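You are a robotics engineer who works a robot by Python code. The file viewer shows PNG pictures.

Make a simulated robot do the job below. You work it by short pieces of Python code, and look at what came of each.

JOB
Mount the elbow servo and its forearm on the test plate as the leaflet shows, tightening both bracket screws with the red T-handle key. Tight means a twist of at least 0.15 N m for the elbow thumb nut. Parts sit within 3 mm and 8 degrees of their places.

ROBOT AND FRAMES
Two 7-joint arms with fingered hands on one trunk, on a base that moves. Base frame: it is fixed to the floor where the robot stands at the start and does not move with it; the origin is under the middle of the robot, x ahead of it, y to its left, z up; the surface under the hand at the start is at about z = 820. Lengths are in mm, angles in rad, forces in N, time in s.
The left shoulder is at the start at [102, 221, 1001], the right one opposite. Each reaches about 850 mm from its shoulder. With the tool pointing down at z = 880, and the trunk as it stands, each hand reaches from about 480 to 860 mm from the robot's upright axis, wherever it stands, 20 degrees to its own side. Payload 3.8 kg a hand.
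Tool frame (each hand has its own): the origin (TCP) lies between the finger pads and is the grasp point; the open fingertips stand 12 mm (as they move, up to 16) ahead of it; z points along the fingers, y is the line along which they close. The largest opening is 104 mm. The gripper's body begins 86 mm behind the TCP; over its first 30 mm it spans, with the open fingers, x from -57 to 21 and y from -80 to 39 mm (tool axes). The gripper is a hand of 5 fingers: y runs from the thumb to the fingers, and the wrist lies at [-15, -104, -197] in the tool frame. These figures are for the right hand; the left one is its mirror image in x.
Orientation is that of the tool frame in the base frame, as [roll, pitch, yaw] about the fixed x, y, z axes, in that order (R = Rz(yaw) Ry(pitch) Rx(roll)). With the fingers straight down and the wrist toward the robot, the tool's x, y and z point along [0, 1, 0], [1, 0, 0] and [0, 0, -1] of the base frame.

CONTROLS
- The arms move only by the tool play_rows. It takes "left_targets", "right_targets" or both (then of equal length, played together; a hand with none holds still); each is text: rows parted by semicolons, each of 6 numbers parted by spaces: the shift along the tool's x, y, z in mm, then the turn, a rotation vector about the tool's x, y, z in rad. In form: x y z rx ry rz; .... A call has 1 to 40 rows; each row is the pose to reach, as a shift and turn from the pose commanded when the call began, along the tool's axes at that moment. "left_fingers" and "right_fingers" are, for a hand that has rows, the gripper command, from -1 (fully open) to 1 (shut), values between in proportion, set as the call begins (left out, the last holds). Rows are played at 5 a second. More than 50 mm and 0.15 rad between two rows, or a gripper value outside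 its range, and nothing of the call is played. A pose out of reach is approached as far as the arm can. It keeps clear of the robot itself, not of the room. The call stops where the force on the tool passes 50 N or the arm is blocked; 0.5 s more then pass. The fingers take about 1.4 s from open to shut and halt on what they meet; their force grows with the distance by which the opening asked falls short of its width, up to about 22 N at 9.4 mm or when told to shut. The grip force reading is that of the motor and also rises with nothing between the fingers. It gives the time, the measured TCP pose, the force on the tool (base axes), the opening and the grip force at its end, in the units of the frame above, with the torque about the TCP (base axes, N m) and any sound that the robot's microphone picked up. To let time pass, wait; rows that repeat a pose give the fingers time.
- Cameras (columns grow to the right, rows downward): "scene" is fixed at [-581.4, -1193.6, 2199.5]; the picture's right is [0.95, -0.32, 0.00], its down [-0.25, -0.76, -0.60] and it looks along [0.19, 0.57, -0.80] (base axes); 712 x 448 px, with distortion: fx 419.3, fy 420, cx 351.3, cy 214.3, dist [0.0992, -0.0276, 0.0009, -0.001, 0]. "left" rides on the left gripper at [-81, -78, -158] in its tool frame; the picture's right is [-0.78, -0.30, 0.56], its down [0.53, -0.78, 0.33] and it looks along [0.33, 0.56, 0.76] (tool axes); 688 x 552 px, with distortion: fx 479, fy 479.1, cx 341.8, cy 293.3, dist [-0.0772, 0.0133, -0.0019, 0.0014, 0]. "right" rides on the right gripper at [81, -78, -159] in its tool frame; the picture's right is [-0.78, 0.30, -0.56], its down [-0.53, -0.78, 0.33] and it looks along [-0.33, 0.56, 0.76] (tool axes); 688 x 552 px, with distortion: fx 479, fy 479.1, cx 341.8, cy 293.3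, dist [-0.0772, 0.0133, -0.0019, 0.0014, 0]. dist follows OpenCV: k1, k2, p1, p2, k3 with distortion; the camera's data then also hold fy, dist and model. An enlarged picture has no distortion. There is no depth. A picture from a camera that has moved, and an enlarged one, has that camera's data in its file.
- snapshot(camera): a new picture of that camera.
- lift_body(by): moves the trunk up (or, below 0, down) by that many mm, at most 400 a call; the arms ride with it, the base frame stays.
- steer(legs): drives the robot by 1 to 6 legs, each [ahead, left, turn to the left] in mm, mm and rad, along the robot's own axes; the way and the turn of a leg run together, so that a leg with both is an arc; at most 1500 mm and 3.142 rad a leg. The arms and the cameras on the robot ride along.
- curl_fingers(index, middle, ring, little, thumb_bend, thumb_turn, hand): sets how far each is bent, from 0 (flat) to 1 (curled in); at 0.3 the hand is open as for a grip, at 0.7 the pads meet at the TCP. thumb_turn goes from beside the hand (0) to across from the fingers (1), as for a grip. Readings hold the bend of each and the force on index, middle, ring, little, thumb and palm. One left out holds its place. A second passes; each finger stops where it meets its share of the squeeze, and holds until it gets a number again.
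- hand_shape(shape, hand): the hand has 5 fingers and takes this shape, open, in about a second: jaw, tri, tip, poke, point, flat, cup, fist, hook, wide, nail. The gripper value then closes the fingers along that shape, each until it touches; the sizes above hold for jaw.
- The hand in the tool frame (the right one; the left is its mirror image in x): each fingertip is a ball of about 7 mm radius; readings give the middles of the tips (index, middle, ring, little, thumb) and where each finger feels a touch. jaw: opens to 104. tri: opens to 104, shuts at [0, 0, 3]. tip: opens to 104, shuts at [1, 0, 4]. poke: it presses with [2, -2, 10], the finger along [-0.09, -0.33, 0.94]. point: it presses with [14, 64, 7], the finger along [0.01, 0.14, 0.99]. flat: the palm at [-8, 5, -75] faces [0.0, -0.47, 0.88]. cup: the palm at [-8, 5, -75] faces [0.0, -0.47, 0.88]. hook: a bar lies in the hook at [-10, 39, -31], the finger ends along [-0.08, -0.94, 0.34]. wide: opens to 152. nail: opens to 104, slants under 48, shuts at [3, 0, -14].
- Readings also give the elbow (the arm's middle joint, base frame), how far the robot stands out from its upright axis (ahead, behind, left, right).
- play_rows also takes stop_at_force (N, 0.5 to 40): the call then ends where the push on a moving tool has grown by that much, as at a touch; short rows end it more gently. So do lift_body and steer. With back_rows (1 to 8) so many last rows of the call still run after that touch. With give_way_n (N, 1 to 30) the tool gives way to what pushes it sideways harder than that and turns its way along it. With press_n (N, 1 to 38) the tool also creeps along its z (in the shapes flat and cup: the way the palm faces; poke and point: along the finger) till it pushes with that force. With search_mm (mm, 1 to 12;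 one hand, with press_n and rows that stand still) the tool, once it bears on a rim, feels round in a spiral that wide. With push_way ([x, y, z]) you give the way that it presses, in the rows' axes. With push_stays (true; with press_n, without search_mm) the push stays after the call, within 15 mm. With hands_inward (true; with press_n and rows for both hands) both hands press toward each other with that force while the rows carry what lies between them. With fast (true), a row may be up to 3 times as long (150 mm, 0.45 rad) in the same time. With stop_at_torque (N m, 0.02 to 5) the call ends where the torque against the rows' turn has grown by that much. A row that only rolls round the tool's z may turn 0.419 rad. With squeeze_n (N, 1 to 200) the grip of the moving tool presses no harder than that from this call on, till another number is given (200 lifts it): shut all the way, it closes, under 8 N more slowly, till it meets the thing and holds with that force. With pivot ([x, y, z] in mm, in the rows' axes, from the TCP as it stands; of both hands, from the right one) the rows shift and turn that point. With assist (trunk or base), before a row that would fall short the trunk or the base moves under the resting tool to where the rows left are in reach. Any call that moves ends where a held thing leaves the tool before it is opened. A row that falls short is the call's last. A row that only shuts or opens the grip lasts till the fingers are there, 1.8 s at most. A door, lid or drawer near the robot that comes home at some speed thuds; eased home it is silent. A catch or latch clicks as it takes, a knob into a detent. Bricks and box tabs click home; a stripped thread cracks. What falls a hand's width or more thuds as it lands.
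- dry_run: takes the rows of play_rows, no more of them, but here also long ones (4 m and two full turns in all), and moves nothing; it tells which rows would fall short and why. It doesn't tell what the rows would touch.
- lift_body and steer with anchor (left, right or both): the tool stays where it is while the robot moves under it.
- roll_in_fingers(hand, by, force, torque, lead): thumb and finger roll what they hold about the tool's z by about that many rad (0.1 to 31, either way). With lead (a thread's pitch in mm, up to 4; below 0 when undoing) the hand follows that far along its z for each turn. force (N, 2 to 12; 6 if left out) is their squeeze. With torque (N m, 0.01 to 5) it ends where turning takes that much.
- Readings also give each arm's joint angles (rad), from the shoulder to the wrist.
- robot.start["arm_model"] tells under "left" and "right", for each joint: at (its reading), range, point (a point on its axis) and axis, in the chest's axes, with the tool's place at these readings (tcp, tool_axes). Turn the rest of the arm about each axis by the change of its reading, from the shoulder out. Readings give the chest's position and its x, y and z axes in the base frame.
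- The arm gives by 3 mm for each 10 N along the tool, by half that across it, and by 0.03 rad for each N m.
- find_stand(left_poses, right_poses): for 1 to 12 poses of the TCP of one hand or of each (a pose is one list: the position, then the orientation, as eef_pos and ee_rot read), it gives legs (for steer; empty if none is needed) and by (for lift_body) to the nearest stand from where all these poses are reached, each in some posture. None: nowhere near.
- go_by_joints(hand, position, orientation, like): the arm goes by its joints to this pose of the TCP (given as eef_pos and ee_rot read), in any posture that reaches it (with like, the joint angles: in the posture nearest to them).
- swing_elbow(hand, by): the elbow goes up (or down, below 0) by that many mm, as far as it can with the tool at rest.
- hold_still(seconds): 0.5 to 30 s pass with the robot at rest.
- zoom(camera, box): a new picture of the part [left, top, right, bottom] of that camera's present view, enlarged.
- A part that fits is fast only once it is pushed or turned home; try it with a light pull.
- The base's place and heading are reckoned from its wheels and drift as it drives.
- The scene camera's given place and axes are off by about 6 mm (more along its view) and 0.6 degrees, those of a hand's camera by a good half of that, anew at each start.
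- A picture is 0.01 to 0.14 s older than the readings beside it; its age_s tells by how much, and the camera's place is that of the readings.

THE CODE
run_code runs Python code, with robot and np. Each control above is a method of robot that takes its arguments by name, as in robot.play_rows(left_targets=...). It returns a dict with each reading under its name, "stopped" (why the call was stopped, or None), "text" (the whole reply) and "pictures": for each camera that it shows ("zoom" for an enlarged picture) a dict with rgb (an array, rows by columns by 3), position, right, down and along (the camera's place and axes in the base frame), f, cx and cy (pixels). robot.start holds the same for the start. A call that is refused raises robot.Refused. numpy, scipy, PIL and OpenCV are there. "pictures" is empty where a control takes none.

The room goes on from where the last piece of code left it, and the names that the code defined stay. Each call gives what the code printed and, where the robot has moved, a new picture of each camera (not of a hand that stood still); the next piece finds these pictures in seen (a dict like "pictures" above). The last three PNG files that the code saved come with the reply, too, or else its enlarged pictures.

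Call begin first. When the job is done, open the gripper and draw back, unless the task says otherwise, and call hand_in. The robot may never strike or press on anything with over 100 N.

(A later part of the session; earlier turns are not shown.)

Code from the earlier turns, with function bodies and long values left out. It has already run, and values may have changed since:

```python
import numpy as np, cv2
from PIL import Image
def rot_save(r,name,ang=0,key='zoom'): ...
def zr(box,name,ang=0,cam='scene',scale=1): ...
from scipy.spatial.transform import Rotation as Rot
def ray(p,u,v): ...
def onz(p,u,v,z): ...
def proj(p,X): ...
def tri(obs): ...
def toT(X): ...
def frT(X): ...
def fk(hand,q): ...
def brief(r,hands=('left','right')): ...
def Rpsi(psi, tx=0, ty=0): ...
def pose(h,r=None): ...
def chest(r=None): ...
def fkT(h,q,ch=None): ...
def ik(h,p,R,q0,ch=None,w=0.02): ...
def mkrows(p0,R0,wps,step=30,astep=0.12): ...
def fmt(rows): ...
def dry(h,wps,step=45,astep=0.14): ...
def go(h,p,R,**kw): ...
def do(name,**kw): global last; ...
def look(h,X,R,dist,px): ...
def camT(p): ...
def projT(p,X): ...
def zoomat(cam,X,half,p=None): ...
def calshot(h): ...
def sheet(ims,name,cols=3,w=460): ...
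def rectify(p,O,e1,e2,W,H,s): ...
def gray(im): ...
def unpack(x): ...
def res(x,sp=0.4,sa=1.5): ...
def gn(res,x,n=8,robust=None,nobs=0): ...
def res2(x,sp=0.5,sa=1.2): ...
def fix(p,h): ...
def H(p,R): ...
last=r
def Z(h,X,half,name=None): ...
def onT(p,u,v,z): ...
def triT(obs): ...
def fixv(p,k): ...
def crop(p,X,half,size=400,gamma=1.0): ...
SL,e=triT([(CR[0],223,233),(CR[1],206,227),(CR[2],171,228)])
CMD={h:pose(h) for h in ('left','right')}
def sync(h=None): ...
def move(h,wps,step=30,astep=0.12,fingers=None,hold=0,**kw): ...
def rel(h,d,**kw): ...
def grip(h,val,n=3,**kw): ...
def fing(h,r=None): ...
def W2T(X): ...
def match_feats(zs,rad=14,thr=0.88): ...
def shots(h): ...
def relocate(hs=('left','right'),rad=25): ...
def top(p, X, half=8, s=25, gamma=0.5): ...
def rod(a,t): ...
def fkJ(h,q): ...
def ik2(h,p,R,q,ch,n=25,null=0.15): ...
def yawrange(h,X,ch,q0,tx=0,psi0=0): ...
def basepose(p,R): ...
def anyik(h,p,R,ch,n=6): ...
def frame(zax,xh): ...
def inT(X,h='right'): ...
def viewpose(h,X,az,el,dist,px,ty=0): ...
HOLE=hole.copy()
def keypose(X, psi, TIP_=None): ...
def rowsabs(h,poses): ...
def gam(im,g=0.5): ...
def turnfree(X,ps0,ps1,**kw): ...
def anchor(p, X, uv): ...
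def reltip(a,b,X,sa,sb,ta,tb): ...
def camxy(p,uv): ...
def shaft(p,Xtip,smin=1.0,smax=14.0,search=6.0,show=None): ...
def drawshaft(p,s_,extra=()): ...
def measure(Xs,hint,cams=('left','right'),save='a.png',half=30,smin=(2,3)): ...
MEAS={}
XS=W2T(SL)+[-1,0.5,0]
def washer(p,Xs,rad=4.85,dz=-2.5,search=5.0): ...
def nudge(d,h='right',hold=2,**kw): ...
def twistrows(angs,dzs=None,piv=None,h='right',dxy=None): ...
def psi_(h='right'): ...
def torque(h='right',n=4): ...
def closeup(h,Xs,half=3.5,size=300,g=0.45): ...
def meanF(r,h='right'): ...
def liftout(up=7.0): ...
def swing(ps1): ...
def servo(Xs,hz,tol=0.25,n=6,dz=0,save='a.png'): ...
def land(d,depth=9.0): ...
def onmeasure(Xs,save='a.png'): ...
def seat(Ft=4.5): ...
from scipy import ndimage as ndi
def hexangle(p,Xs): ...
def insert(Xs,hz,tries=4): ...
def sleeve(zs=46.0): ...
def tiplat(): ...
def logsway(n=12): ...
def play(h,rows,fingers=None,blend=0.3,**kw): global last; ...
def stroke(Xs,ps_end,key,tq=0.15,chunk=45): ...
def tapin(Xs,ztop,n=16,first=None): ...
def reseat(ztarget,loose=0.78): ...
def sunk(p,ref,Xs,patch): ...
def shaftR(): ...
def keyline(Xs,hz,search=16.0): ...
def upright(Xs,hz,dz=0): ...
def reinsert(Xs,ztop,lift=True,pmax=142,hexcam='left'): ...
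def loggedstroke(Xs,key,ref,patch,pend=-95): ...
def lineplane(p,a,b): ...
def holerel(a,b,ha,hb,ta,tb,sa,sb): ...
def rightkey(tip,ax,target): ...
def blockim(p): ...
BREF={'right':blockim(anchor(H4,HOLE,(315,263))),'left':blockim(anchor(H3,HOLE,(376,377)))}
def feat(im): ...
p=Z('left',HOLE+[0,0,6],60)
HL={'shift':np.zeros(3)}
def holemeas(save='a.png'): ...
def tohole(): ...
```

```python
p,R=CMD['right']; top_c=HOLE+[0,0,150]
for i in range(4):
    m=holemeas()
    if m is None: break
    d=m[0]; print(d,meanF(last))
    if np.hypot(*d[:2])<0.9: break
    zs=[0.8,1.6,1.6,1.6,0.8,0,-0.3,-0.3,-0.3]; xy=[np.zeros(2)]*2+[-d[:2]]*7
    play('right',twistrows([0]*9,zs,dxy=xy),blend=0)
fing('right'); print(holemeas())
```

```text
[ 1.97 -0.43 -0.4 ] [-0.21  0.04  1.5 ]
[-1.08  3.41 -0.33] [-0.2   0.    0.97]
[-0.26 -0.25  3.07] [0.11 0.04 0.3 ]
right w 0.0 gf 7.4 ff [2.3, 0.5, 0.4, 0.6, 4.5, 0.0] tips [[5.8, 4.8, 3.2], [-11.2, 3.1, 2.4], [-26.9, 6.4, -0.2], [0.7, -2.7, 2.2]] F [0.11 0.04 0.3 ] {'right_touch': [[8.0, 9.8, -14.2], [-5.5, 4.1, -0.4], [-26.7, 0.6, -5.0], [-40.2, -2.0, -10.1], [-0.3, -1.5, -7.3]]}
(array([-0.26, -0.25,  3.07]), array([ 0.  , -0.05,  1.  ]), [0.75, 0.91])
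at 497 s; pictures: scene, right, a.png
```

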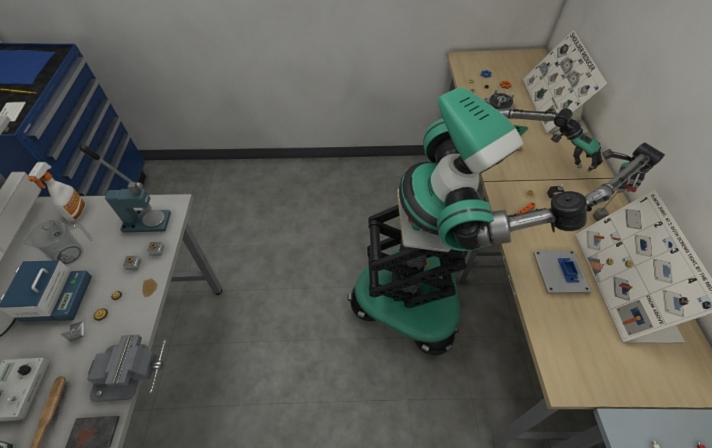

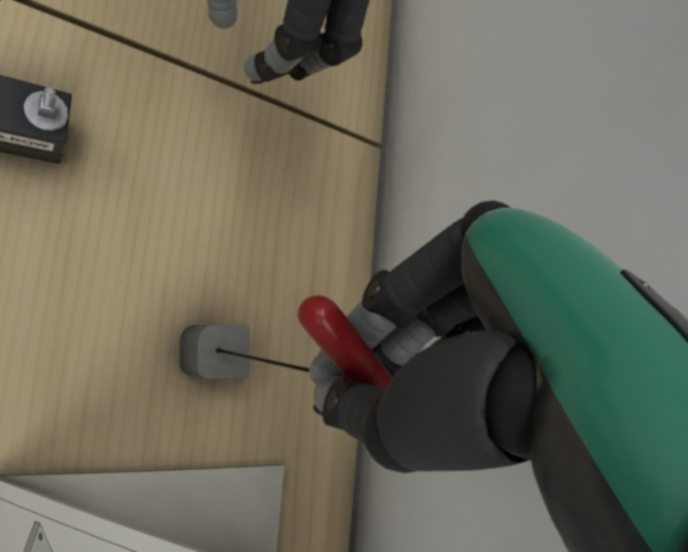

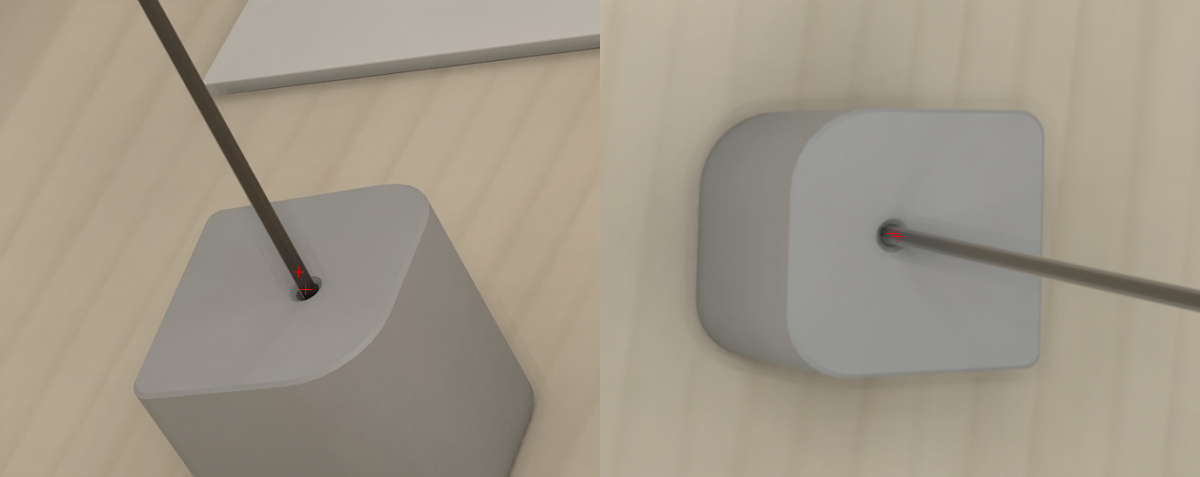

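```python
z0=CMD['right'][0][2]
r=nudge([0,0,-2],hold=0,step=1); r=nudge([0,6,-3],hold=1,step=1.5); print(meanF(r),holemeas(None))
for i in range(3):
    r=nudge([0,0,-10],hold=0,step=1.5,stop_at_force=2); print(r['stopped'],z0-CMD['right'][0][2],meanF(r),holemeas())
    if r['stopped']: break
fing('right'); brief(last,['right'])
```

```text
[ 0.18 -0.57 -0.3 ] (array([-0.26,  0.08,  3.36]), array([ 0.01, -0.01,  1.  ]), [0.75, 0.89])
None 15.0 [ 0.44 -0.39 -0.7 ] (array([ 1.67,  0.07, -0.36]), array([ 0.  , -0.01,  1.  ]), [0.75, 0.89])
None 25.0 [-0.21  0.35  0.1 ] (array([-2.21,  0.01,  0.48]), array([ 0.02, -0.01,  1.  ]), [0.75, 0.89])
stopped in row 6 (right hand): the force on the tool changed by as much as was asked; the commanded pose now lies on the row's line, as far along as the tool got 30.102743707268587 [-0.54  0.04  0.7 ] (array([-2.08, -0.17,  0.18]), array([ 0.02, -0.02,  1.  ]), [0.75, 0.89])
right w 0.0 gf 7.9 ff [2.7, 0.4, 0.1, 1.1, 4.8, 0.0] tips [[6.1, 5.7, 3.3], [-11.0, 1.3, 3.1], [-26.7, 4.2, 0.0], [0.7, -2.7, 2.2]] F [-0.54  0.04  0.7 ] {'right_touch': [[7.4, 10.0, -16.0], [-4.8, 5.5, 0.1], None, [-40.8, -0.3, -10.0], [-0.6, -0.2, -5.9]]}
t 504.5 stopped: stopped in row 6 (right hand): the force on the tool changed by as much as was asked; the commanded pose now lies on the row's line, as far along as the tool got
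right T [ 779.05 -277.8   972.6 ] psi 64.6 z [0.039, -0.269, -0.962] F [-0.54  0.04  0.7 ] Tq [0.013, -0.007, 0.0] w 0.0 ff [2.7, 0.4, 0.1, 1.1, 4.8, 0.0] q [2.142, 0.105, -1.831, 0.812, 2.026, -1.208, -0.513]
at 504 s; pictures: scene, right, a.png
```

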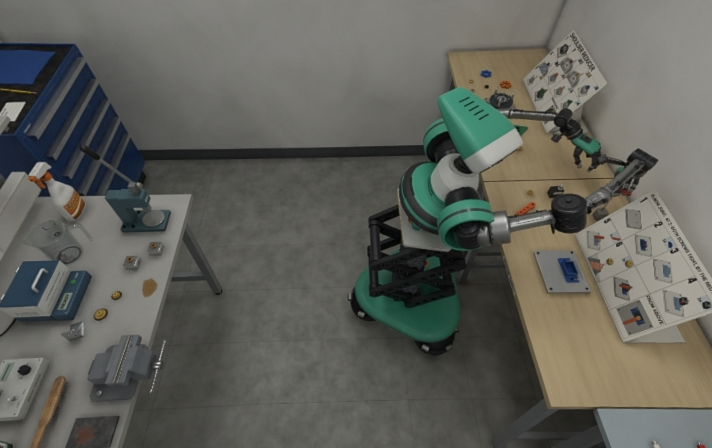

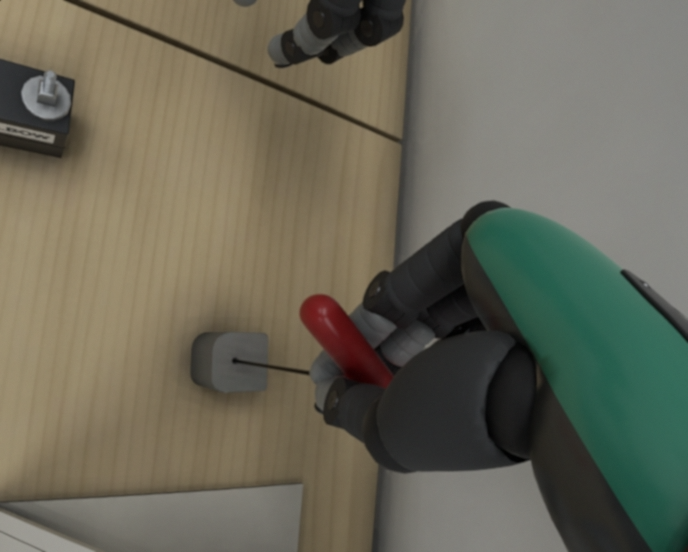

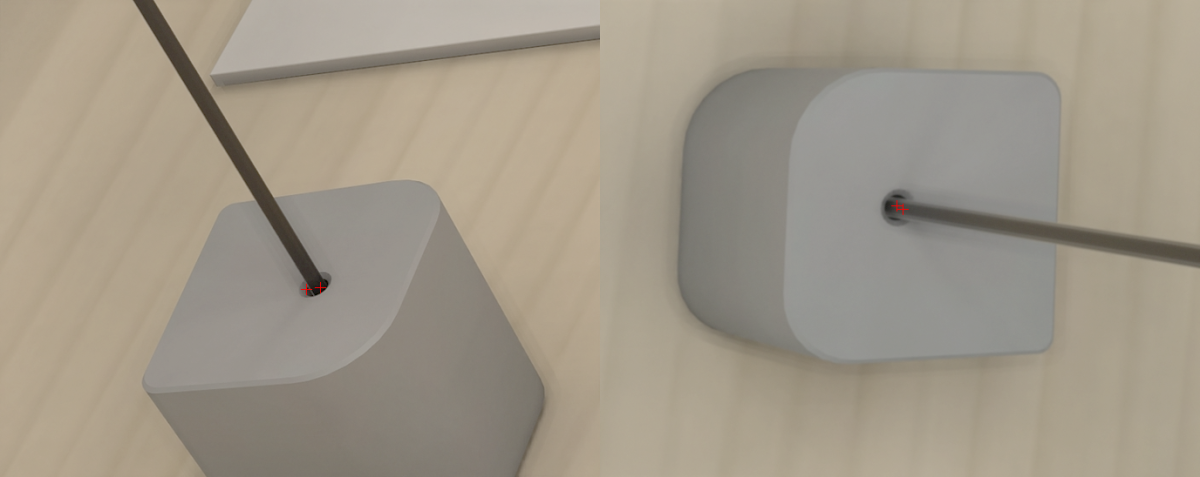

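```python
for val in (0.85,0.65,0.4,0.1):
    r=grip('right',val,squeeze_n=200,blend=0); fing('right')
p,R=CMD['right']
r=move('right',[(p+[0,-4,50],R),([779,-272,1035],Rpsi(64))],step=10,stop_at_force=3,hold=1); brief(r,['right'])
pl,Rl,x=viewpose('left',[782,-272,975],150,25,330,(500,150)); print(pl,x,ik2('left',pl,Rl,last['left_joint angles'],chest(),50))
```

```text
right w 7.4 gf 0.1 ff [0.7, 0.7, 0.0, 0.1, 0.1, 0.0] tips [[5.0, 11.4, 3.0], [-11.7, 8.1, 3.0], [-26.4, 10.5, -0.2], [0.2, -8.5, 2.4]] F [0.02 0.17 0.31] {'right_touch': [[-1.2, 10.3, 4.3], [-4.9, 8.2, 1.3], None, None, None]}
right w 17.7 gf 0.1 ff [0.1, 0.1, 0.0, 0.0, 0.0, 0.0] tips [[5.9, 15.8, 4.5], [-11.0, 16.2, 4.4], [-26.8, 16.2, -0.5], [0.6, -18.0, 3.4]] F [ 0.28  0.01 -0.14] {}
right w 29.4 gf 0.1 ff [0.0, 0.1, 0.0, 0.0, 0.0, 0.1] tips [[6.5, 21.7, 3.6], [-10.8, 22.8, 4.2], [-26.8, 23.0, -0.7], [0.2, -23.1, 2.7]] F [ 0.06 -0.13 -0.26] {}
right w 45.0 gf 0.0 ff [0.1, 0.0, 0.0, 0.1, 0.1, 0.0] tips [[6.2, 29.8, 3.7], [-10.4, 29.7, 3.8], [-26.8, 30.9, 0.2], [-1.2, -30.7, 2.0]] F [ 0.   -0.11 -0.22] {}
t 513.5 stopped: None
right T [ 778.59 -270.92 1035.9 ] psi 64.1 z [0.003, 0.001, -1.0] F [ 0.51  0.05 -1.3 ] Tq [0.051, 0.005, -0.02] w 45.1 ff [0.0, 0.1, 0.0, 0.0, 0.0, 0.0] q [2.135, 0.199, -1.656, 0.798, 2.128, -1.206, -0.522]
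[ 682.71 -108.69 1004.93] [-25.26 -25.7 ] (array([ 1.31,  1.19, -0.81,  2.14,  1.1 , -0.92,  0.51]), np.float64(7.140866117879974e-16))
at 513 s; pictures: scene, right
```

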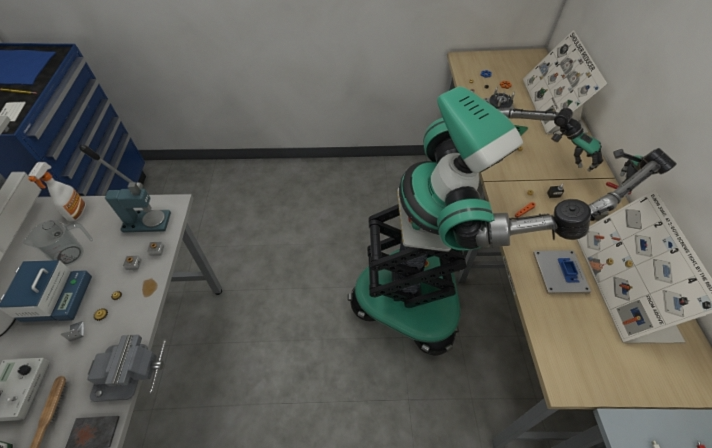

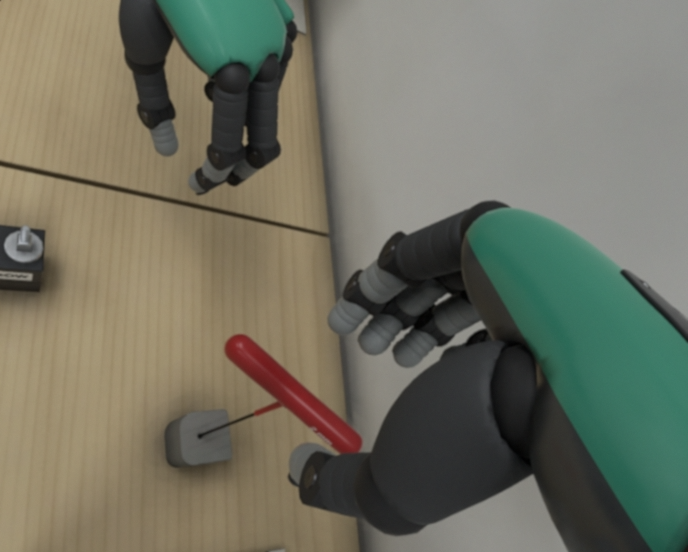

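```python
go('left',pl,Rl,hold=1)
K1=Z('left',[782,-272,945],150,'a.png');K2=Z('right',[782,-272,960],160,'b.png')
```

```text
at 515 s; pictures: scene, left, a.png, b.png
```

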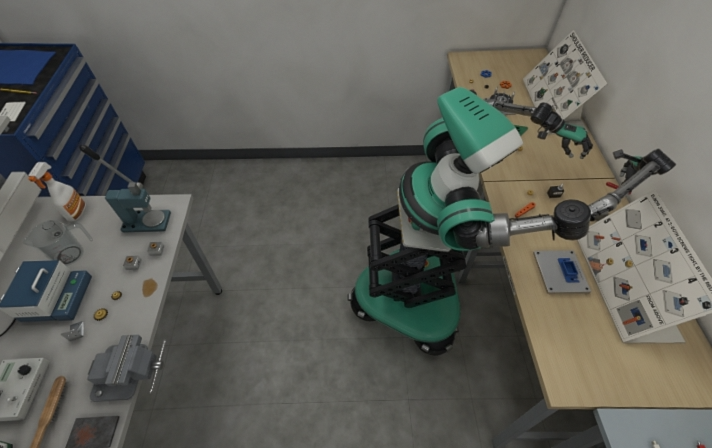

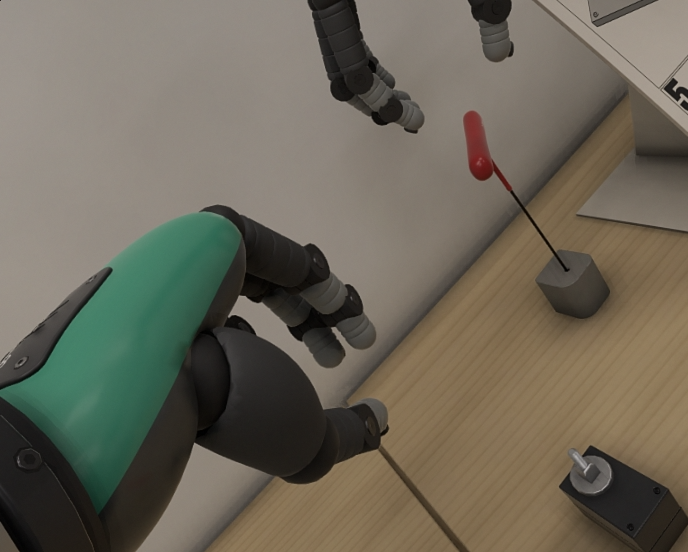

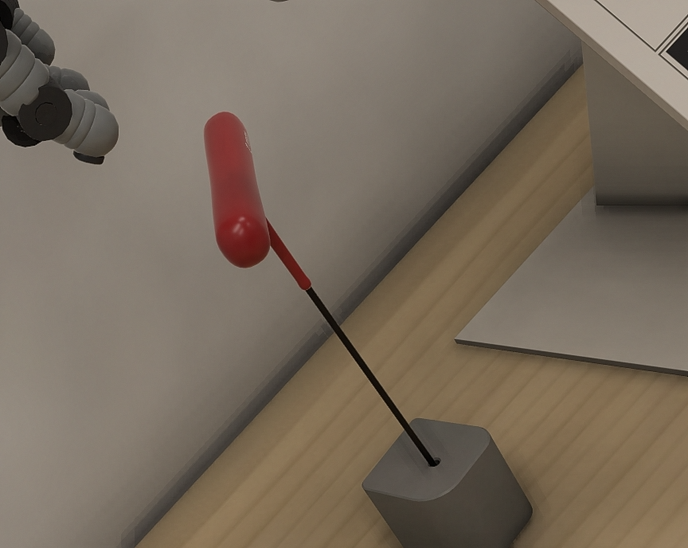

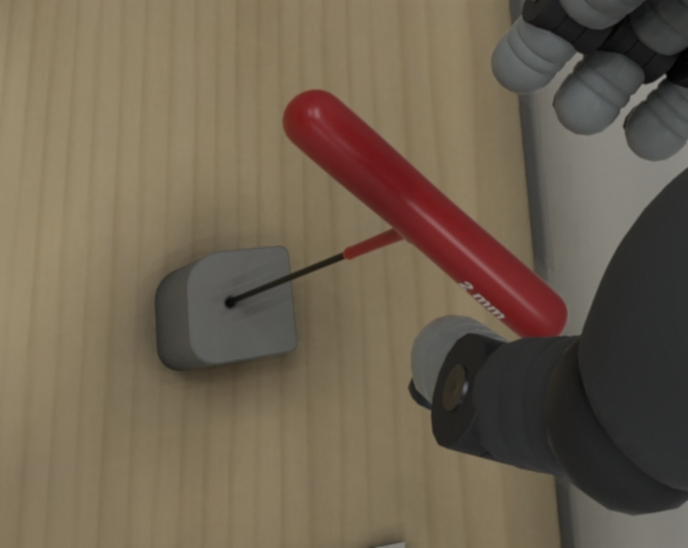

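```python
ka,e1=triT([(K1,243,240),(K2,314,120)]);kb,e2_=triT([(K1,224,131),(K2,540,313)]);ks,e3=triT([(K1,307,287),(K2,345,255)]);kh,e4=triT([(K1,434,462),(K2,230,302)])
print(ka,e1,kb,e2_,ks,e3,kh,e4); kc=(ka+kb)/2; d=kb-ka; print(kc,np.linalg.norm(d),np.degrees(np.arctan2(d[1],d[0])))
Rk=frame(kh-kc,ka-kb); Rk=Rk@Rot.from_euler('z',-7,degrees=True).as_matrix(); print(np.degrees(np.arctan2(Rk[1,1],Rk[0,1])),Rk[:,2])
pk=kc-3.0*Rk[:,2]
r=move('right',[(pk-25*Rk[:,2],Rk)],step=10,fingers=0.25,hold=2)
r=move('right',[(pk,Rk)],step=5,stop_at_force=2); r=do('hold_still',seconds=0.5); brief(r,['right']); fing('right')
K5=Z('left',kc,70,'a.png');K6=Z('right',kc,150,'b.png')
```

```text
[ 759.87 -244.33  989.22] [0.07, 0.07] [ 815.85 -287.8   991.44] [0.03, 0.03] [ 786.78 -267.59  946.57] [0.47, 0.47] [ 784.73 -270.77  860.88] [0.14, 0.14]
[ 787.86 -266.06  990.33] 70.91568258483252 -37.82568824713629
59.10280679231439 [-0.02 -0.04 -1.  ]
t 517.9 stopped: None
right T [ 787.67 -265.79  991.6 ] psi 59.1 z [-0.024, -0.039, -0.999] F [ 0.57  0.18 -0.6 ] Tq [-0.007, -0.013, 0.0] w 38.0 ff [0.1, 0.0, 0.0, 0.0, 0.0, 0.0] q [2.091, 0.166, -1.719, 0.794, 2.08, -1.143, -0.429]
left_mean force [0.0, -0.23, 0.12]
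right_mean force [-0.1, 0.24, 0.19]
right w 38.0 gf 0.1 ff [0.1, 0.0, 0.0, 0.0, 0.0, 0.0] tips [[5.9, 26.6, 3.7], [-10.5, 27.3, 3.8], [-26.7, 27.8, 0.5], [-0.3, -26.7, 2.9]] F [-0.17  0.2   0.19] {}
at 518 s; pictures: scene, right, a.png, b.png
```

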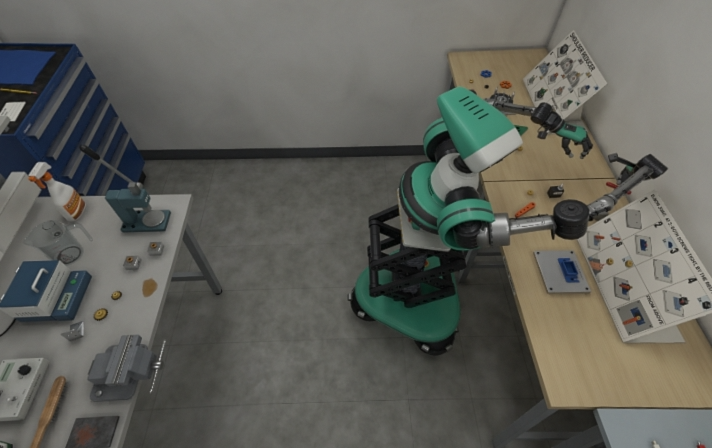

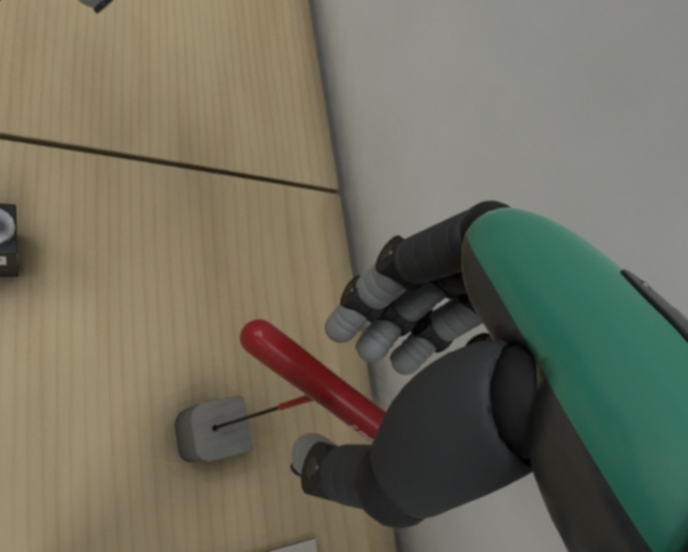

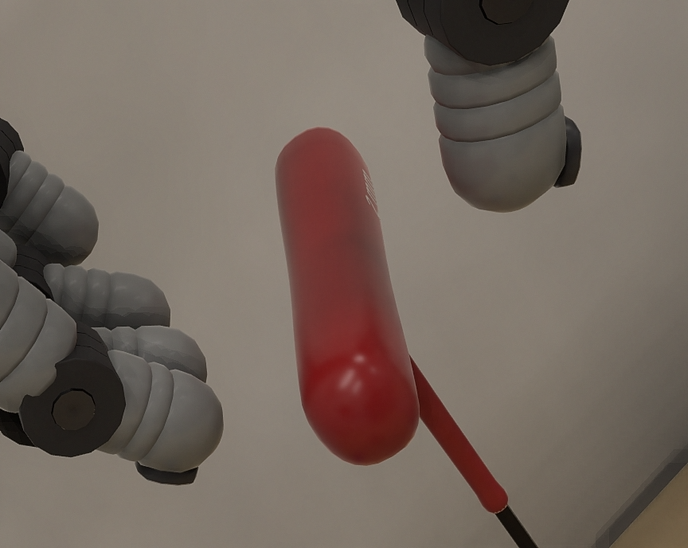

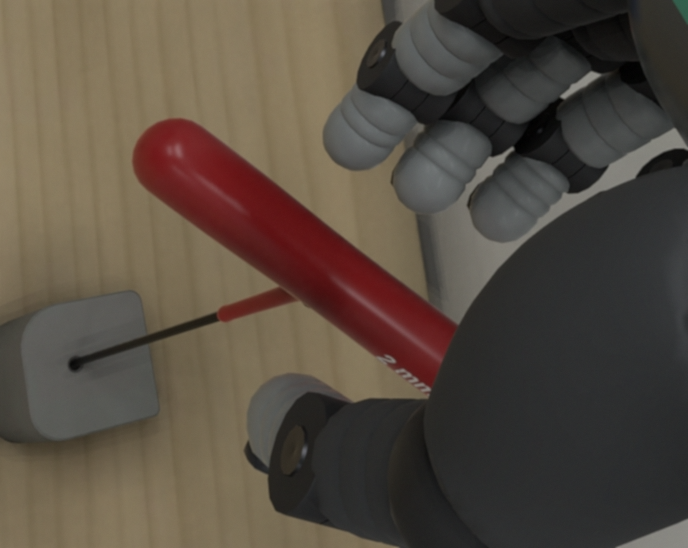

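```python
for n,a,b in [('index',(171,420),(357,135)),('middle',(160,371),(427,178)),('thumb',(503,152),(291,417)),('near',(360,406),(176,160)),('sleeve',(499,507),(220,315))]:
    X,e=triT([(K5,*a),(K6,*b)]); print(n,inT(X),e)
def jitter(n=16):
    ref=None;out=[]
    for i in range(n):
        r=do('hold_still',seconds=0.5)
        g=robot.zoom(camera='right',box=[230,290,400,470])['pictures']['zoom']['rgb'].astype(np.float32).mean(2)
        P=[g[330:470,330:460],g[60:190,390:520],g[60:170,60:200]]
        if ref is None: ref=P; continue
        out.append([np.hypot(*cv2.phaseCorrelate(a,b,cv2.createHanningWindow(a.shape[::-1],cv2.CV_32F))[0]) for a,b in zip(ref,P)]); ref=P
    out=np.array(out); print(np.round(out.T,1)); fing('right')
for val in (0.6,0.7,0.78,0.87):
    r=grip('right',val,blend=0)
fing('right'); jitter(24); Image.fromarray(robot.zoom(camera='right',box=[230,290,400,470])['pictures']['zoom']['rgb']).save('a.png')
```

```text
index [ 5.37 26.75  2.04] [1.35, 1.35]
middle [-11.63  26.64   1.8 ] [0.99, 0.99]
thumb [  0.04 -26.27   1.21] [1.17, 1.17]
near [35.13  3.32  2.77] [1.19, 1.19]
sleeve [ 0.78 -0.9  45.04] [1.43, 1.43]
right w 10.8 gf 11.0 ff [6.4, 1.5, 1.2, 0.0, 9.4, 0.1] tips [[5.6, 12.5, 4.1], [-11.4, 12.1, 3.4], [-27.8, 11.3, -0.7], [0.0, -11.0, 1.6]] F [-0.23 -0.13  1.29] {'right_touch': [[5.8, 7.6, 4.9], [-10.5, 5.9, 4.4], [-26.8, 5.0, 1.0], None, [-0.3, -4.8, 3.2]]}
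[[3.6 1.6 1.1 3.7 3.2 0.5 1.6 1.1 0.9 0.5 0.5 0.4 0.5 0.5 0.5 1.1 0.5 0.5 0.5 0.5 0.5 0.5 0.5]
 [0.9 0.9 5.4 3.3 5.  1.1 2.1 1.1 0.6 0.7 0.7 0.6 0.7 0.7 0.7 0.7 0.7 0.7 0.7 0.7 0.8 0.7 0.7]
 [2.8 1.8 1.4 2.1 2.5 1.1 1.3 1.9 2.9 0.2 0.1 0.1 0.  0.  0.  0.5 0.  0.  0.1 0.  0.  0.  0. ]]
right w 9.9 gf 7.2 ff [4.8, 0.8, 1.0, 0.1, 7.0, 0.1] tips [[6.2, 11.4, 4.6], [-10.6, 11.9, 3.0], [-27.8, 10.7, 0.1], [-0.4, -11.1, 2.0]] F [ 0.2  -0.23  2.26] {'right_touch': [[5.4, 6.9, 4.2], [-10.6, 6.4, 3.9], [-27.3, 4.3, 0.7], None, [-0.3, -5.9, 2.9]]}
at 536 s; pictures: scene, right, a.png
```

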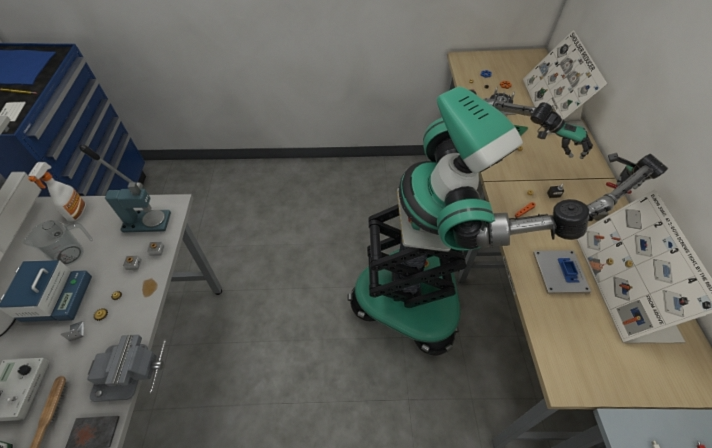

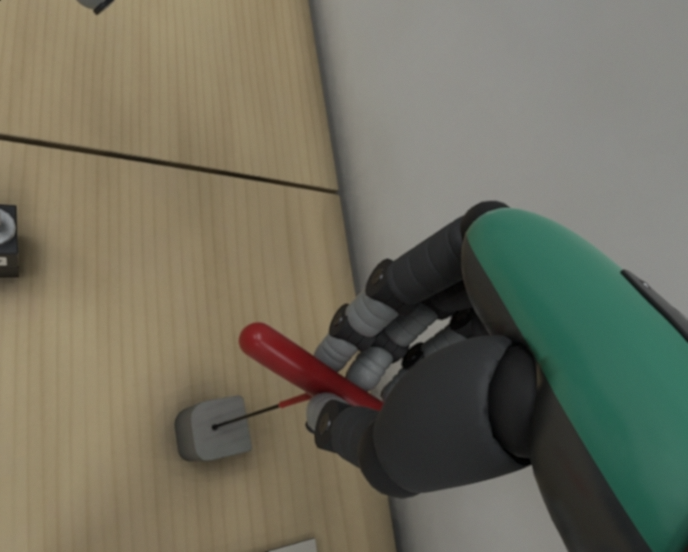

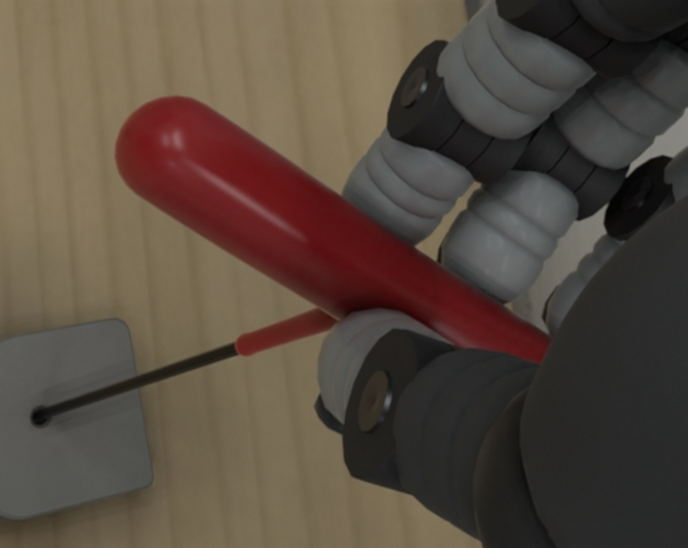

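```python
jitter(24)
r=do('curl_fingers',hand='right',index=0.72,middle=0.72,ring=0.72,thumb_bend=0.72); fing('right'); print(r['right_bend'])
jitter(30); jitter(30); Image.fromarray(robot.zoom(camera='right',box=[230,290,400,470])['pictures']['zoom']['rgb']).save('a.png')
```

```text
[[0.6 0.4 0.6 0.5 0.5 0.4 0.5 2.8 0.7 0.5 0.4 1.8 0.5 0.5 0.5 0.5 0.5 0.5 0.6 0.5 0.5 0.5 3.1]
 [0.7 0.8 0.7 0.7 0.7 0.7 0.7 0.8 0.7 0.7 0.7 0.6 0.7 0.7 0.7 0.7 0.7 0.7 0.6 0.7 0.7 0.7 0.6]
 [0.1 0.1 0.1 0.  0.1 0.  0.  3.2 0.2 0.1 0.1 2.5 0.  0.  0.1 0.1 0.  0.1 0.1 0.1 0.  0.1 4.7]]
right w 10.2 gf 8.3 ff [4.8, 0.9, 1.0, 0.0, 7.0, 0.0] tips [[6.2, 11.4, 4.6], [-10.6, 11.9, 3.0], [-28.0, 10.4, -0.2], [1.0, -11.3, 2.5]] F [-0.01 -0.35  2.12] {'right_touch': [[6.0, 6.8, 4.8], [-10.2, 5.9, 4.0], [-27.0, 3.7, 1.6], None, [1.3, -6.3, 2.8]]}
right w 8.4 gf 9.5 ff [5.9, 3.8, 0.0, 0.0, 10.5, 0.1] tips [[6.2, 11.4, 4.6], [-11.6, 6.9, 3.2], [-27.2, 8.8, 0.5], [1.4, -12.1, 3.6]] F [ 0.21 -0.24  4.11] {'right_touch': [[6.7, 6.1, 4.7], [-9.9, 1.1, 3.8], None, None, [1.3, -6.9, 4.9]]}
[0.67, 0.7, 0.7, 0.7, 0.7, 1.0]
[[0.4 0.5 0.6 0.5 0.5 0.5 0.5 0.4 0.5 0.5 0.5 0.5 0.6 0.5 0.5 0.5 0.5 0.6 0.5 0.5 0.5 0.5 0.5 0.5 0.6 0.5 0.4 0.5 0.5]
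 [0.7 0.7 0.7 0.7 0.8 0.7 0.7 0.7 0.7 0.7 0.8 0.7 0.7 0.7 0.7 0.7 0.7 0.7 0.7 0.6 0.8 0.8 0.7 0.7 0.7 0.7 0.8 0.7 0.7]
 [0.1 0.1 0.1 0.1 0.1 0.1 0.  0.  0.1 0.1 0.  0.  0.  0.1 0.  0.1 0.1 0.1 0.1 0.1 0.  0.  0.1 0.  0.  0.  0.  0.1 0. ]]
right w 8.4 gf 10.3 ff [5.7, 4.5, 0.1, 0.0, 10.9, 0.1] tips [[6.2, 11.4, 4.6], [-10.8, 6.5, 2.7], [-25.9, 4.0, -1.8], [1.4, -12.1, 3.6]] F [-0.34 -0.21  3.9 ] {'right_touch': [[7.3, 6.8, 4.5], [-11.3, 2.2, 4.0], None, None, [1.2, -6.9, 4.7]]}
[[0.4 0.5 0.5 0.5 0.6 0.5 0.5 0.4 0.6 0.4 0.6 0.5 0.5 0.5 0.6 0.4 0.5 0.5 0.5 0.5 0.4 0.5 0.5 0.5 0.4 0.6 0.4 0.6 0.4]
 [0.7 0.7 0.6 0.8 0.6 0.7 0.7 0.7 0.6 0.7 0.7 0.8 0.7 0.8 0.7 0.7 0.7 0.8 0.7 0.7 0.7 0.7 0.7 0.7 0.8 0.7 0.7 0.7 0.7]
 [0.1 0.1 0.  0.1 0.  0.1 0.  0.  0.  0.  0.  0.  0.  0.  0.1 0.  0.  0.  0.1 0.  0.1 0.1 0.1 0.  0.1 0.  0.  0.  0. ]]
right w 8.4 gf 10.6 ff [5.7, 4.4, 0.0, 0.0, 10.9, 0.1] tips [[6.2, 11.4, 4.6], [-10.8, 6.5, 2.7], [-25.9, 4.0, -1.8], [1.4, -12.1, 3.6]] F [ 0.   -0.45  4.18] {'right_touch': [[7.4, 5.9, 4.5], [-11.0, 2.4, 3.4], None, None, [1.8, -7.4, 5.2]]}
at 580 s; pictures: scene, a.png
```

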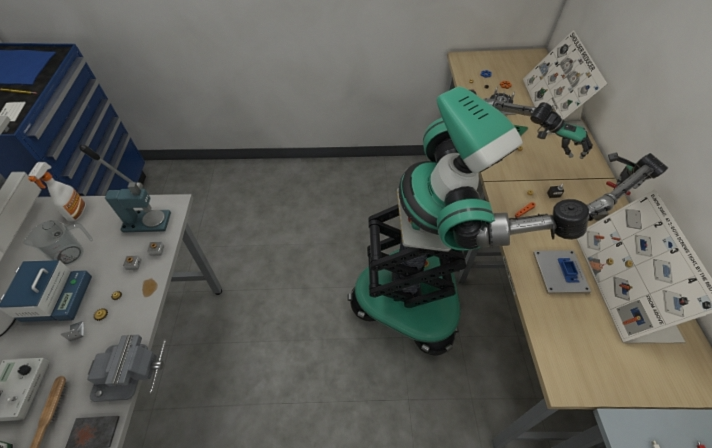

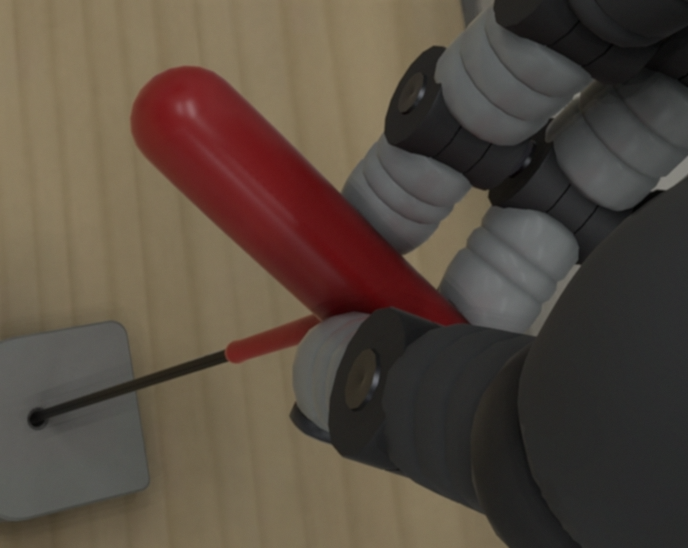

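```python
print(CMD['right'][0],pose('right')[0])
r=grip('right',0.66,blend=0); fing('right')
nudge([0,0,-0.8],hold=1)
for val in (0.74,0.82):
    r=grip('right',val,blend=0); fing('right'); print(r['right_bend'])
r=do('curl_fingers',hand='right',thumb_bend=0.8); fing('right'); print(r['right_bend'])
jitter(20); print(pose('right')[0]); Image.fromarray(robot.zoom(camera='right',box=[230,290,400,470])['pictures']['zoom']['rgb']).save('a.png'); Z('left',kc,70,'b.png');
```

```text
[ 787.86 -265.93  992.72] [ 787.49 -265.53  994.9 ]
right w 18.1 gf 0.0 ff [0.0, 0.1, 0.0, 0.0, 0.0, 0.1] tips [[6.4, 15.9, 3.9], [-10.9, 15.8, 3.7], [-26.9, 15.9, 0.4], [0.5, -16.9, 3.0]] F [ 0.   -0.01  1.49] {}
right w 15.2 gf 3.7 ff [1.7, 0.0, 0.6, 0.0, 2.3, 0.0] tips [[6.3, 12.5, 3.1], [-10.6, 12.6, 3.0], [-27.2, 9.3, 0.0], [1.2, -11.8, 2.0]] F [-0.15 -0.13 -0.28] {'right_touch': [[6.8, 7.2, 3.3], None, [-27.0, 2.6, -0.1], None, [0.0, -6.6, 3.0]]}
[0.67, 0.67, 0.69, 0.69, 0.64, 1.0]
right w 11.6 gf 6.5 ff [4.0, 1.1, 0.5, 0.0, 6.0, 0.1] tips [[6.4, 11.1, 3.7], [-11.0, 11.1, 2.7], [-28.4, 8.4, -0.3], [-0.6, -11.4, 2.3]] F [-0.26 -0.4   0.33] {'right_touch': [[5.0, 5.3, 4.1], [-11.0, 5.1, 4.4], [-26.9, 2.0, 0.5], None, [-0.1, -5.7, 3.7]]}
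[0.67, 0.68, 0.69, 0.7, 0.66, 1.0]
right w 8.2 gf 11.0 ff [6.5, 2.9, 1.1, 0.1, 11.3, 0.0] tips [[6.2, 14.0, 3.5], [-10.6, 11.8, 4.9], [-27.8, 9.9, 1.8], [2.4, -8.5, 2.5]] F [-0.14 -0.46  1.96] {'right_touch': [[6.9, 10.0, 3.8], [-9.6, 7.6, 4.1], [-26.9, 4.2, 0.8], None, [0.9, -3.2, 3.2]]}
[0.64, 0.66, 0.68, 0.7, 0.68, 1.0]
[[0.5 0.5 0.5 0.6 0.5 0.4 0.5 0.5 0.5 0.5 0.5 0.5 0.5 0.6 0.5 0.5 0.5 0.5 0.5]
 [0.7 0.7 0.7 0.8 0.7 0.7 0.7 0.8 0.7 0.8 0.7 0.7 0.7 0.7 0.7 0.8 0.7 0.7 0.7]
 [0.1 0.1 0.1 0.  0.1 0.1 0.2 0.1 0.  0.1 0.  0.  0.1 0.  0.1 0.  0.1 0.  0. ]]
right w 8.2 gf 11.0 ff [6.7, 2.8, 1.1, 0.1, 11.3, 0.0] tips [[6.3, 14.0, 5.3], [-10.6, 11.8, 4.9], [-27.8, 9.9, 1.8], [2.4, -8.5, 2.5]] F [-0.07 -0.52  2.23] {'right_touch': [[6.9, 10.1, 4.2], [-10.9, 7.4, 4.3], [-27.6, 4.1, 0.3], None, [1.3, -3.3, 2.5]]}
[ 787.82 -264.91  993.2 ]
at 596 s; pictures: scene, a.png, b.png
```

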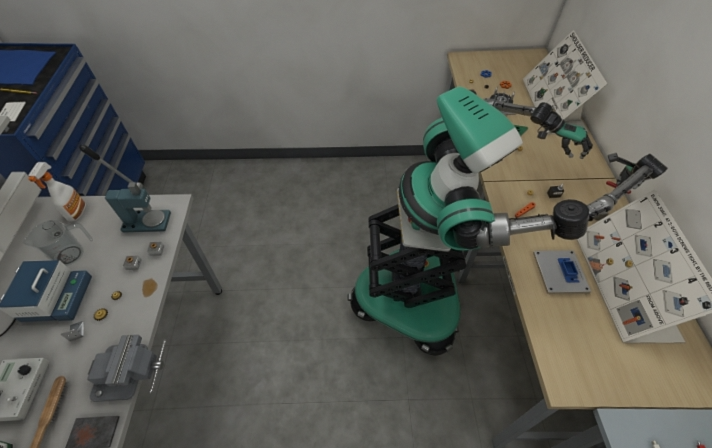

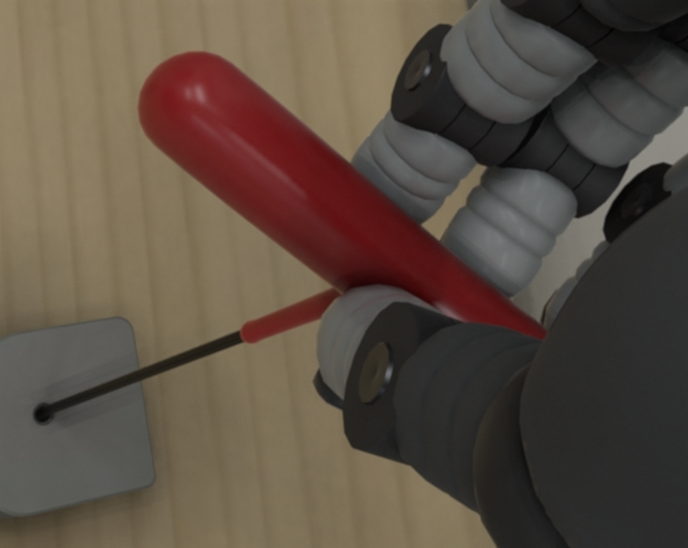

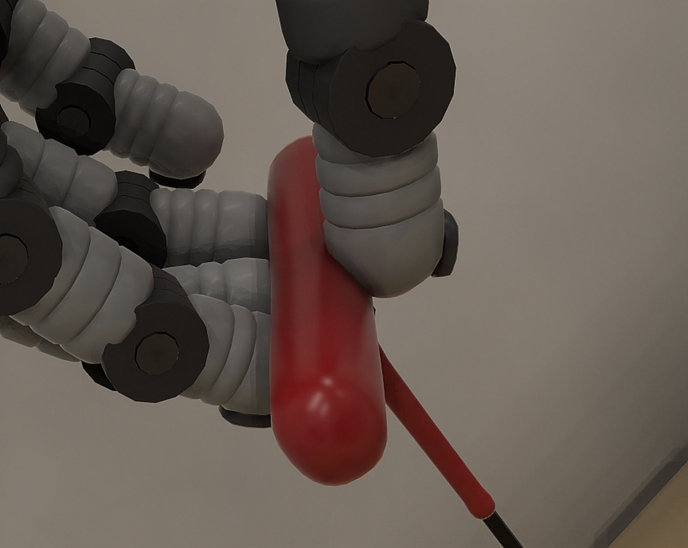

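```python
ax=-CMD['right'][1][:,2]
r=rel('right',ax*46,step=3,stop_at_force=4); fing('right'); print(r['right_shape'])
sync('right')
p,R=pose('right'); H3=Z('left',HOLE+[0,0,40],90,'a.png'); H4=Z('right',HOLE+[0,0,40],100,'b.png')
out=[]
for i in range(12):
    do('hold_still',seconds=0.7); p_,(sc_,s0,dd)=shaftR(); out.append(np.r_[s0,np.degrees(np.arctan2(dd[1],-dd[0]))])
print(np.array(out).T)
Image.fromarray(H3['rgb']).save('a.png');Image.fromarray(H4['rgb']).save('b.png')
```

```text
right w 8.3 gf 9.5 ff [6.4, 2.6, 1.0, 0.0, 10.1, 0.1] tips [[6.3, 14.0, 5.3], [-11.5, 12.4, 3.8], [-27.8, 9.9, 1.8], [2.4, -8.5, 2.5]] F [ 0.05 -0.51  0.1 ] {'right_touch': [[7.3, 10.7, 5.3], [-10.1, 6.5, 4.3], [-26.7, 3.5, 1.2], None, [0.9, -4.0, 3.2]]}
fingers
[[469.18 469.26 469.18 469.16 469.15 469.16 469.26 469.16 469.26 469.16 469.16 469.29]
 [193.43 193.41 193.5  193.5  193.43 193.5  193.45 193.5  193.41 193.46 193.5  193.48]
 [ 22.35  22.35  22.35  22.35  22.35  22.35  22.35  22.35  22.35  22.35  22.35  22.35]]
at 607 s; pictures: scene, right, a.png, b.png
```

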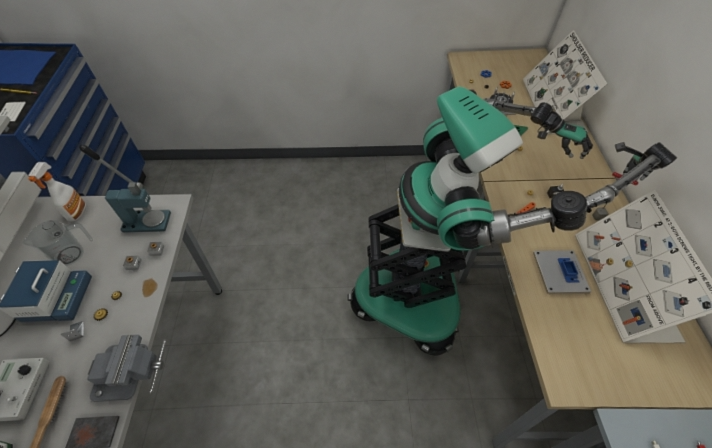

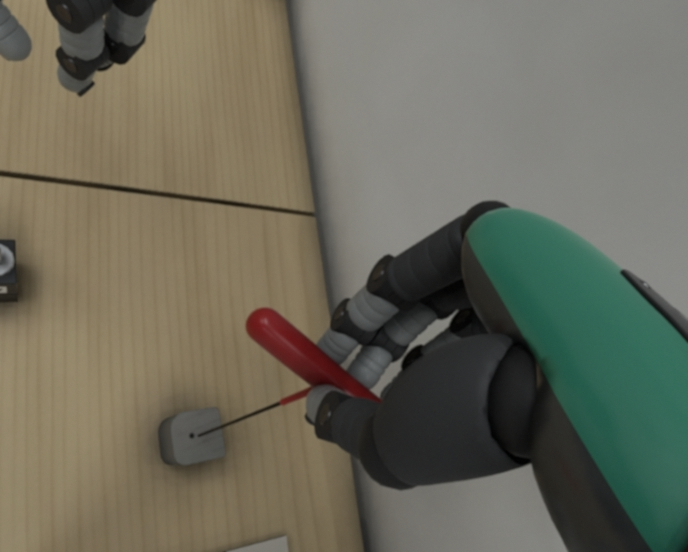

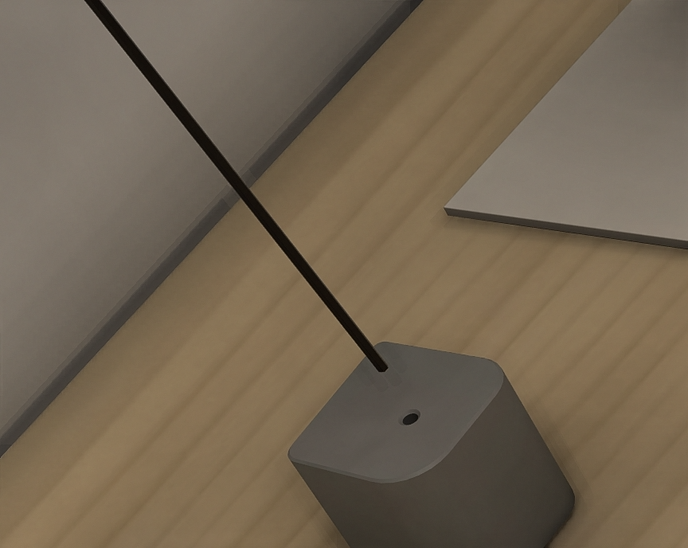

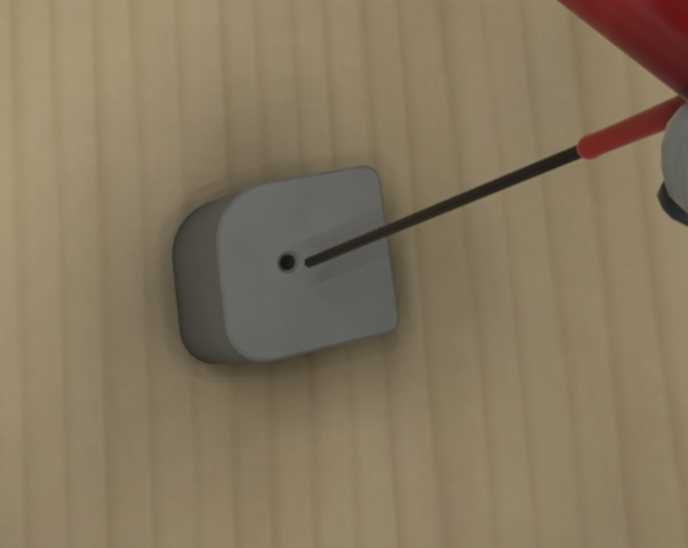

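```python
d,ax,e=holerel(H3,H4,(411,416),(287,262),(383,368),(309,262),(91,0),(579,152)); print(d,ax,e)
tp=triT([(H3,383,368),(H4,309,262)])[0]; TIP=inT(tp); HC=inT(tp+161*ax/np.linalg.norm(ax)); print(TIP,HC)
HC=np.array([0.5,3.0,3.5])
p,R=CMD['right']
r=move('right',[(p+[0,0,20],R),keypose([700,-310,895],64),keypose([600,-470,895],80),keypose(XS+[0,0,24],115)],step=15,astep=0.1); fing('right'); brief(r,['right'])
pv,Rv,x=viewpose('left',W2T(SL),150,38,315,(520,190))
r=move('left',[([640,-230,970],Rv),([570,-330,930],Rv),(pv,Rv)],step=25,hold=2); brief(r)
d,ax=keyline(XS,24.0); print(d,np.round(ax,3).tolist(),keyline.q); sheet([MEAS['left'],MEAS['right']],'a.png',2,600)
```

```text
[ 0.35 -0.79 13.94] [0.04 0.07 1.  ] [0.14, 0.14]
[  2.12  -1.98 162.55] [2.24 3.17 1.63]
right w 8.2 gf 10.3 ff [6.4, 2.5, 1.0, 0.0, 10.1, 0.1] tips [[6.3, 14.0, 5.3], [-10.5, 11.8, 4.7], [-27.8, 9.9, 1.8], [2.4, -8.5, 2.5]] F [-0.44  0.39  0.5 ] {'right_touch': [[6.9, 9.7, 5.1], [-10.1, 7.0, 3.7], [-26.8, 3.7, 2.1], None, [1.7, -2.2, 2.3]]}
t 613.9 stopped: None
right T [ 592.88 -487.13 1024.  ] psi 114.9 z [-0.005, 0.036, -0.999] F [-0.44  0.39  0.5 ] Tq [0.0, 0.0, -0.01] w 8.2 ff [6.4, 2.5, 1.0, 0.0, 10.1, 0.1] q [2.129, 0.977, -1.576, 1.529, 2.416, -1.674, -1.293]
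t 617.3 stopped: None
left T [ 521.95 -339.44  905.6 ] psi -25.3 z [0.276, -0.129, -0.952] F [0.36 0.85 0.2 ] Tq [-0.007, -0.013, 0.01] w 20.8 ff [0.1, 0.0, 0.1, 0.0, 0.1, 0.0] q [1.34, 0.496, -1.257, 2.429, 0.417, -1.621, 1.169]
right T [ 594.54 -486.4  1024.9 ] psi 114.9 z [-0.004, 0.036, -0.999] F [-0.58 -0.49  0.3 ] Tq [-0.029, -0.009, 0.05] w 8.2 ff [6.4, 2.4, 1.0, 0.0, 9.9, 0.0] q [2.133, 0.974, -1.576, 1.527, 2.417, -1.674, -1.29]
left_mean force [-0.27, 0.09, -0.45]
right_mean force [0.17, 0.32, -0.51]
[ 4.6   0.13 24.  ] [-0.016, 0.0, 1.0] (1.03, 0.29, 0.65, 0.61)
at 617 s; pictures: scene, right, left, a.png
```

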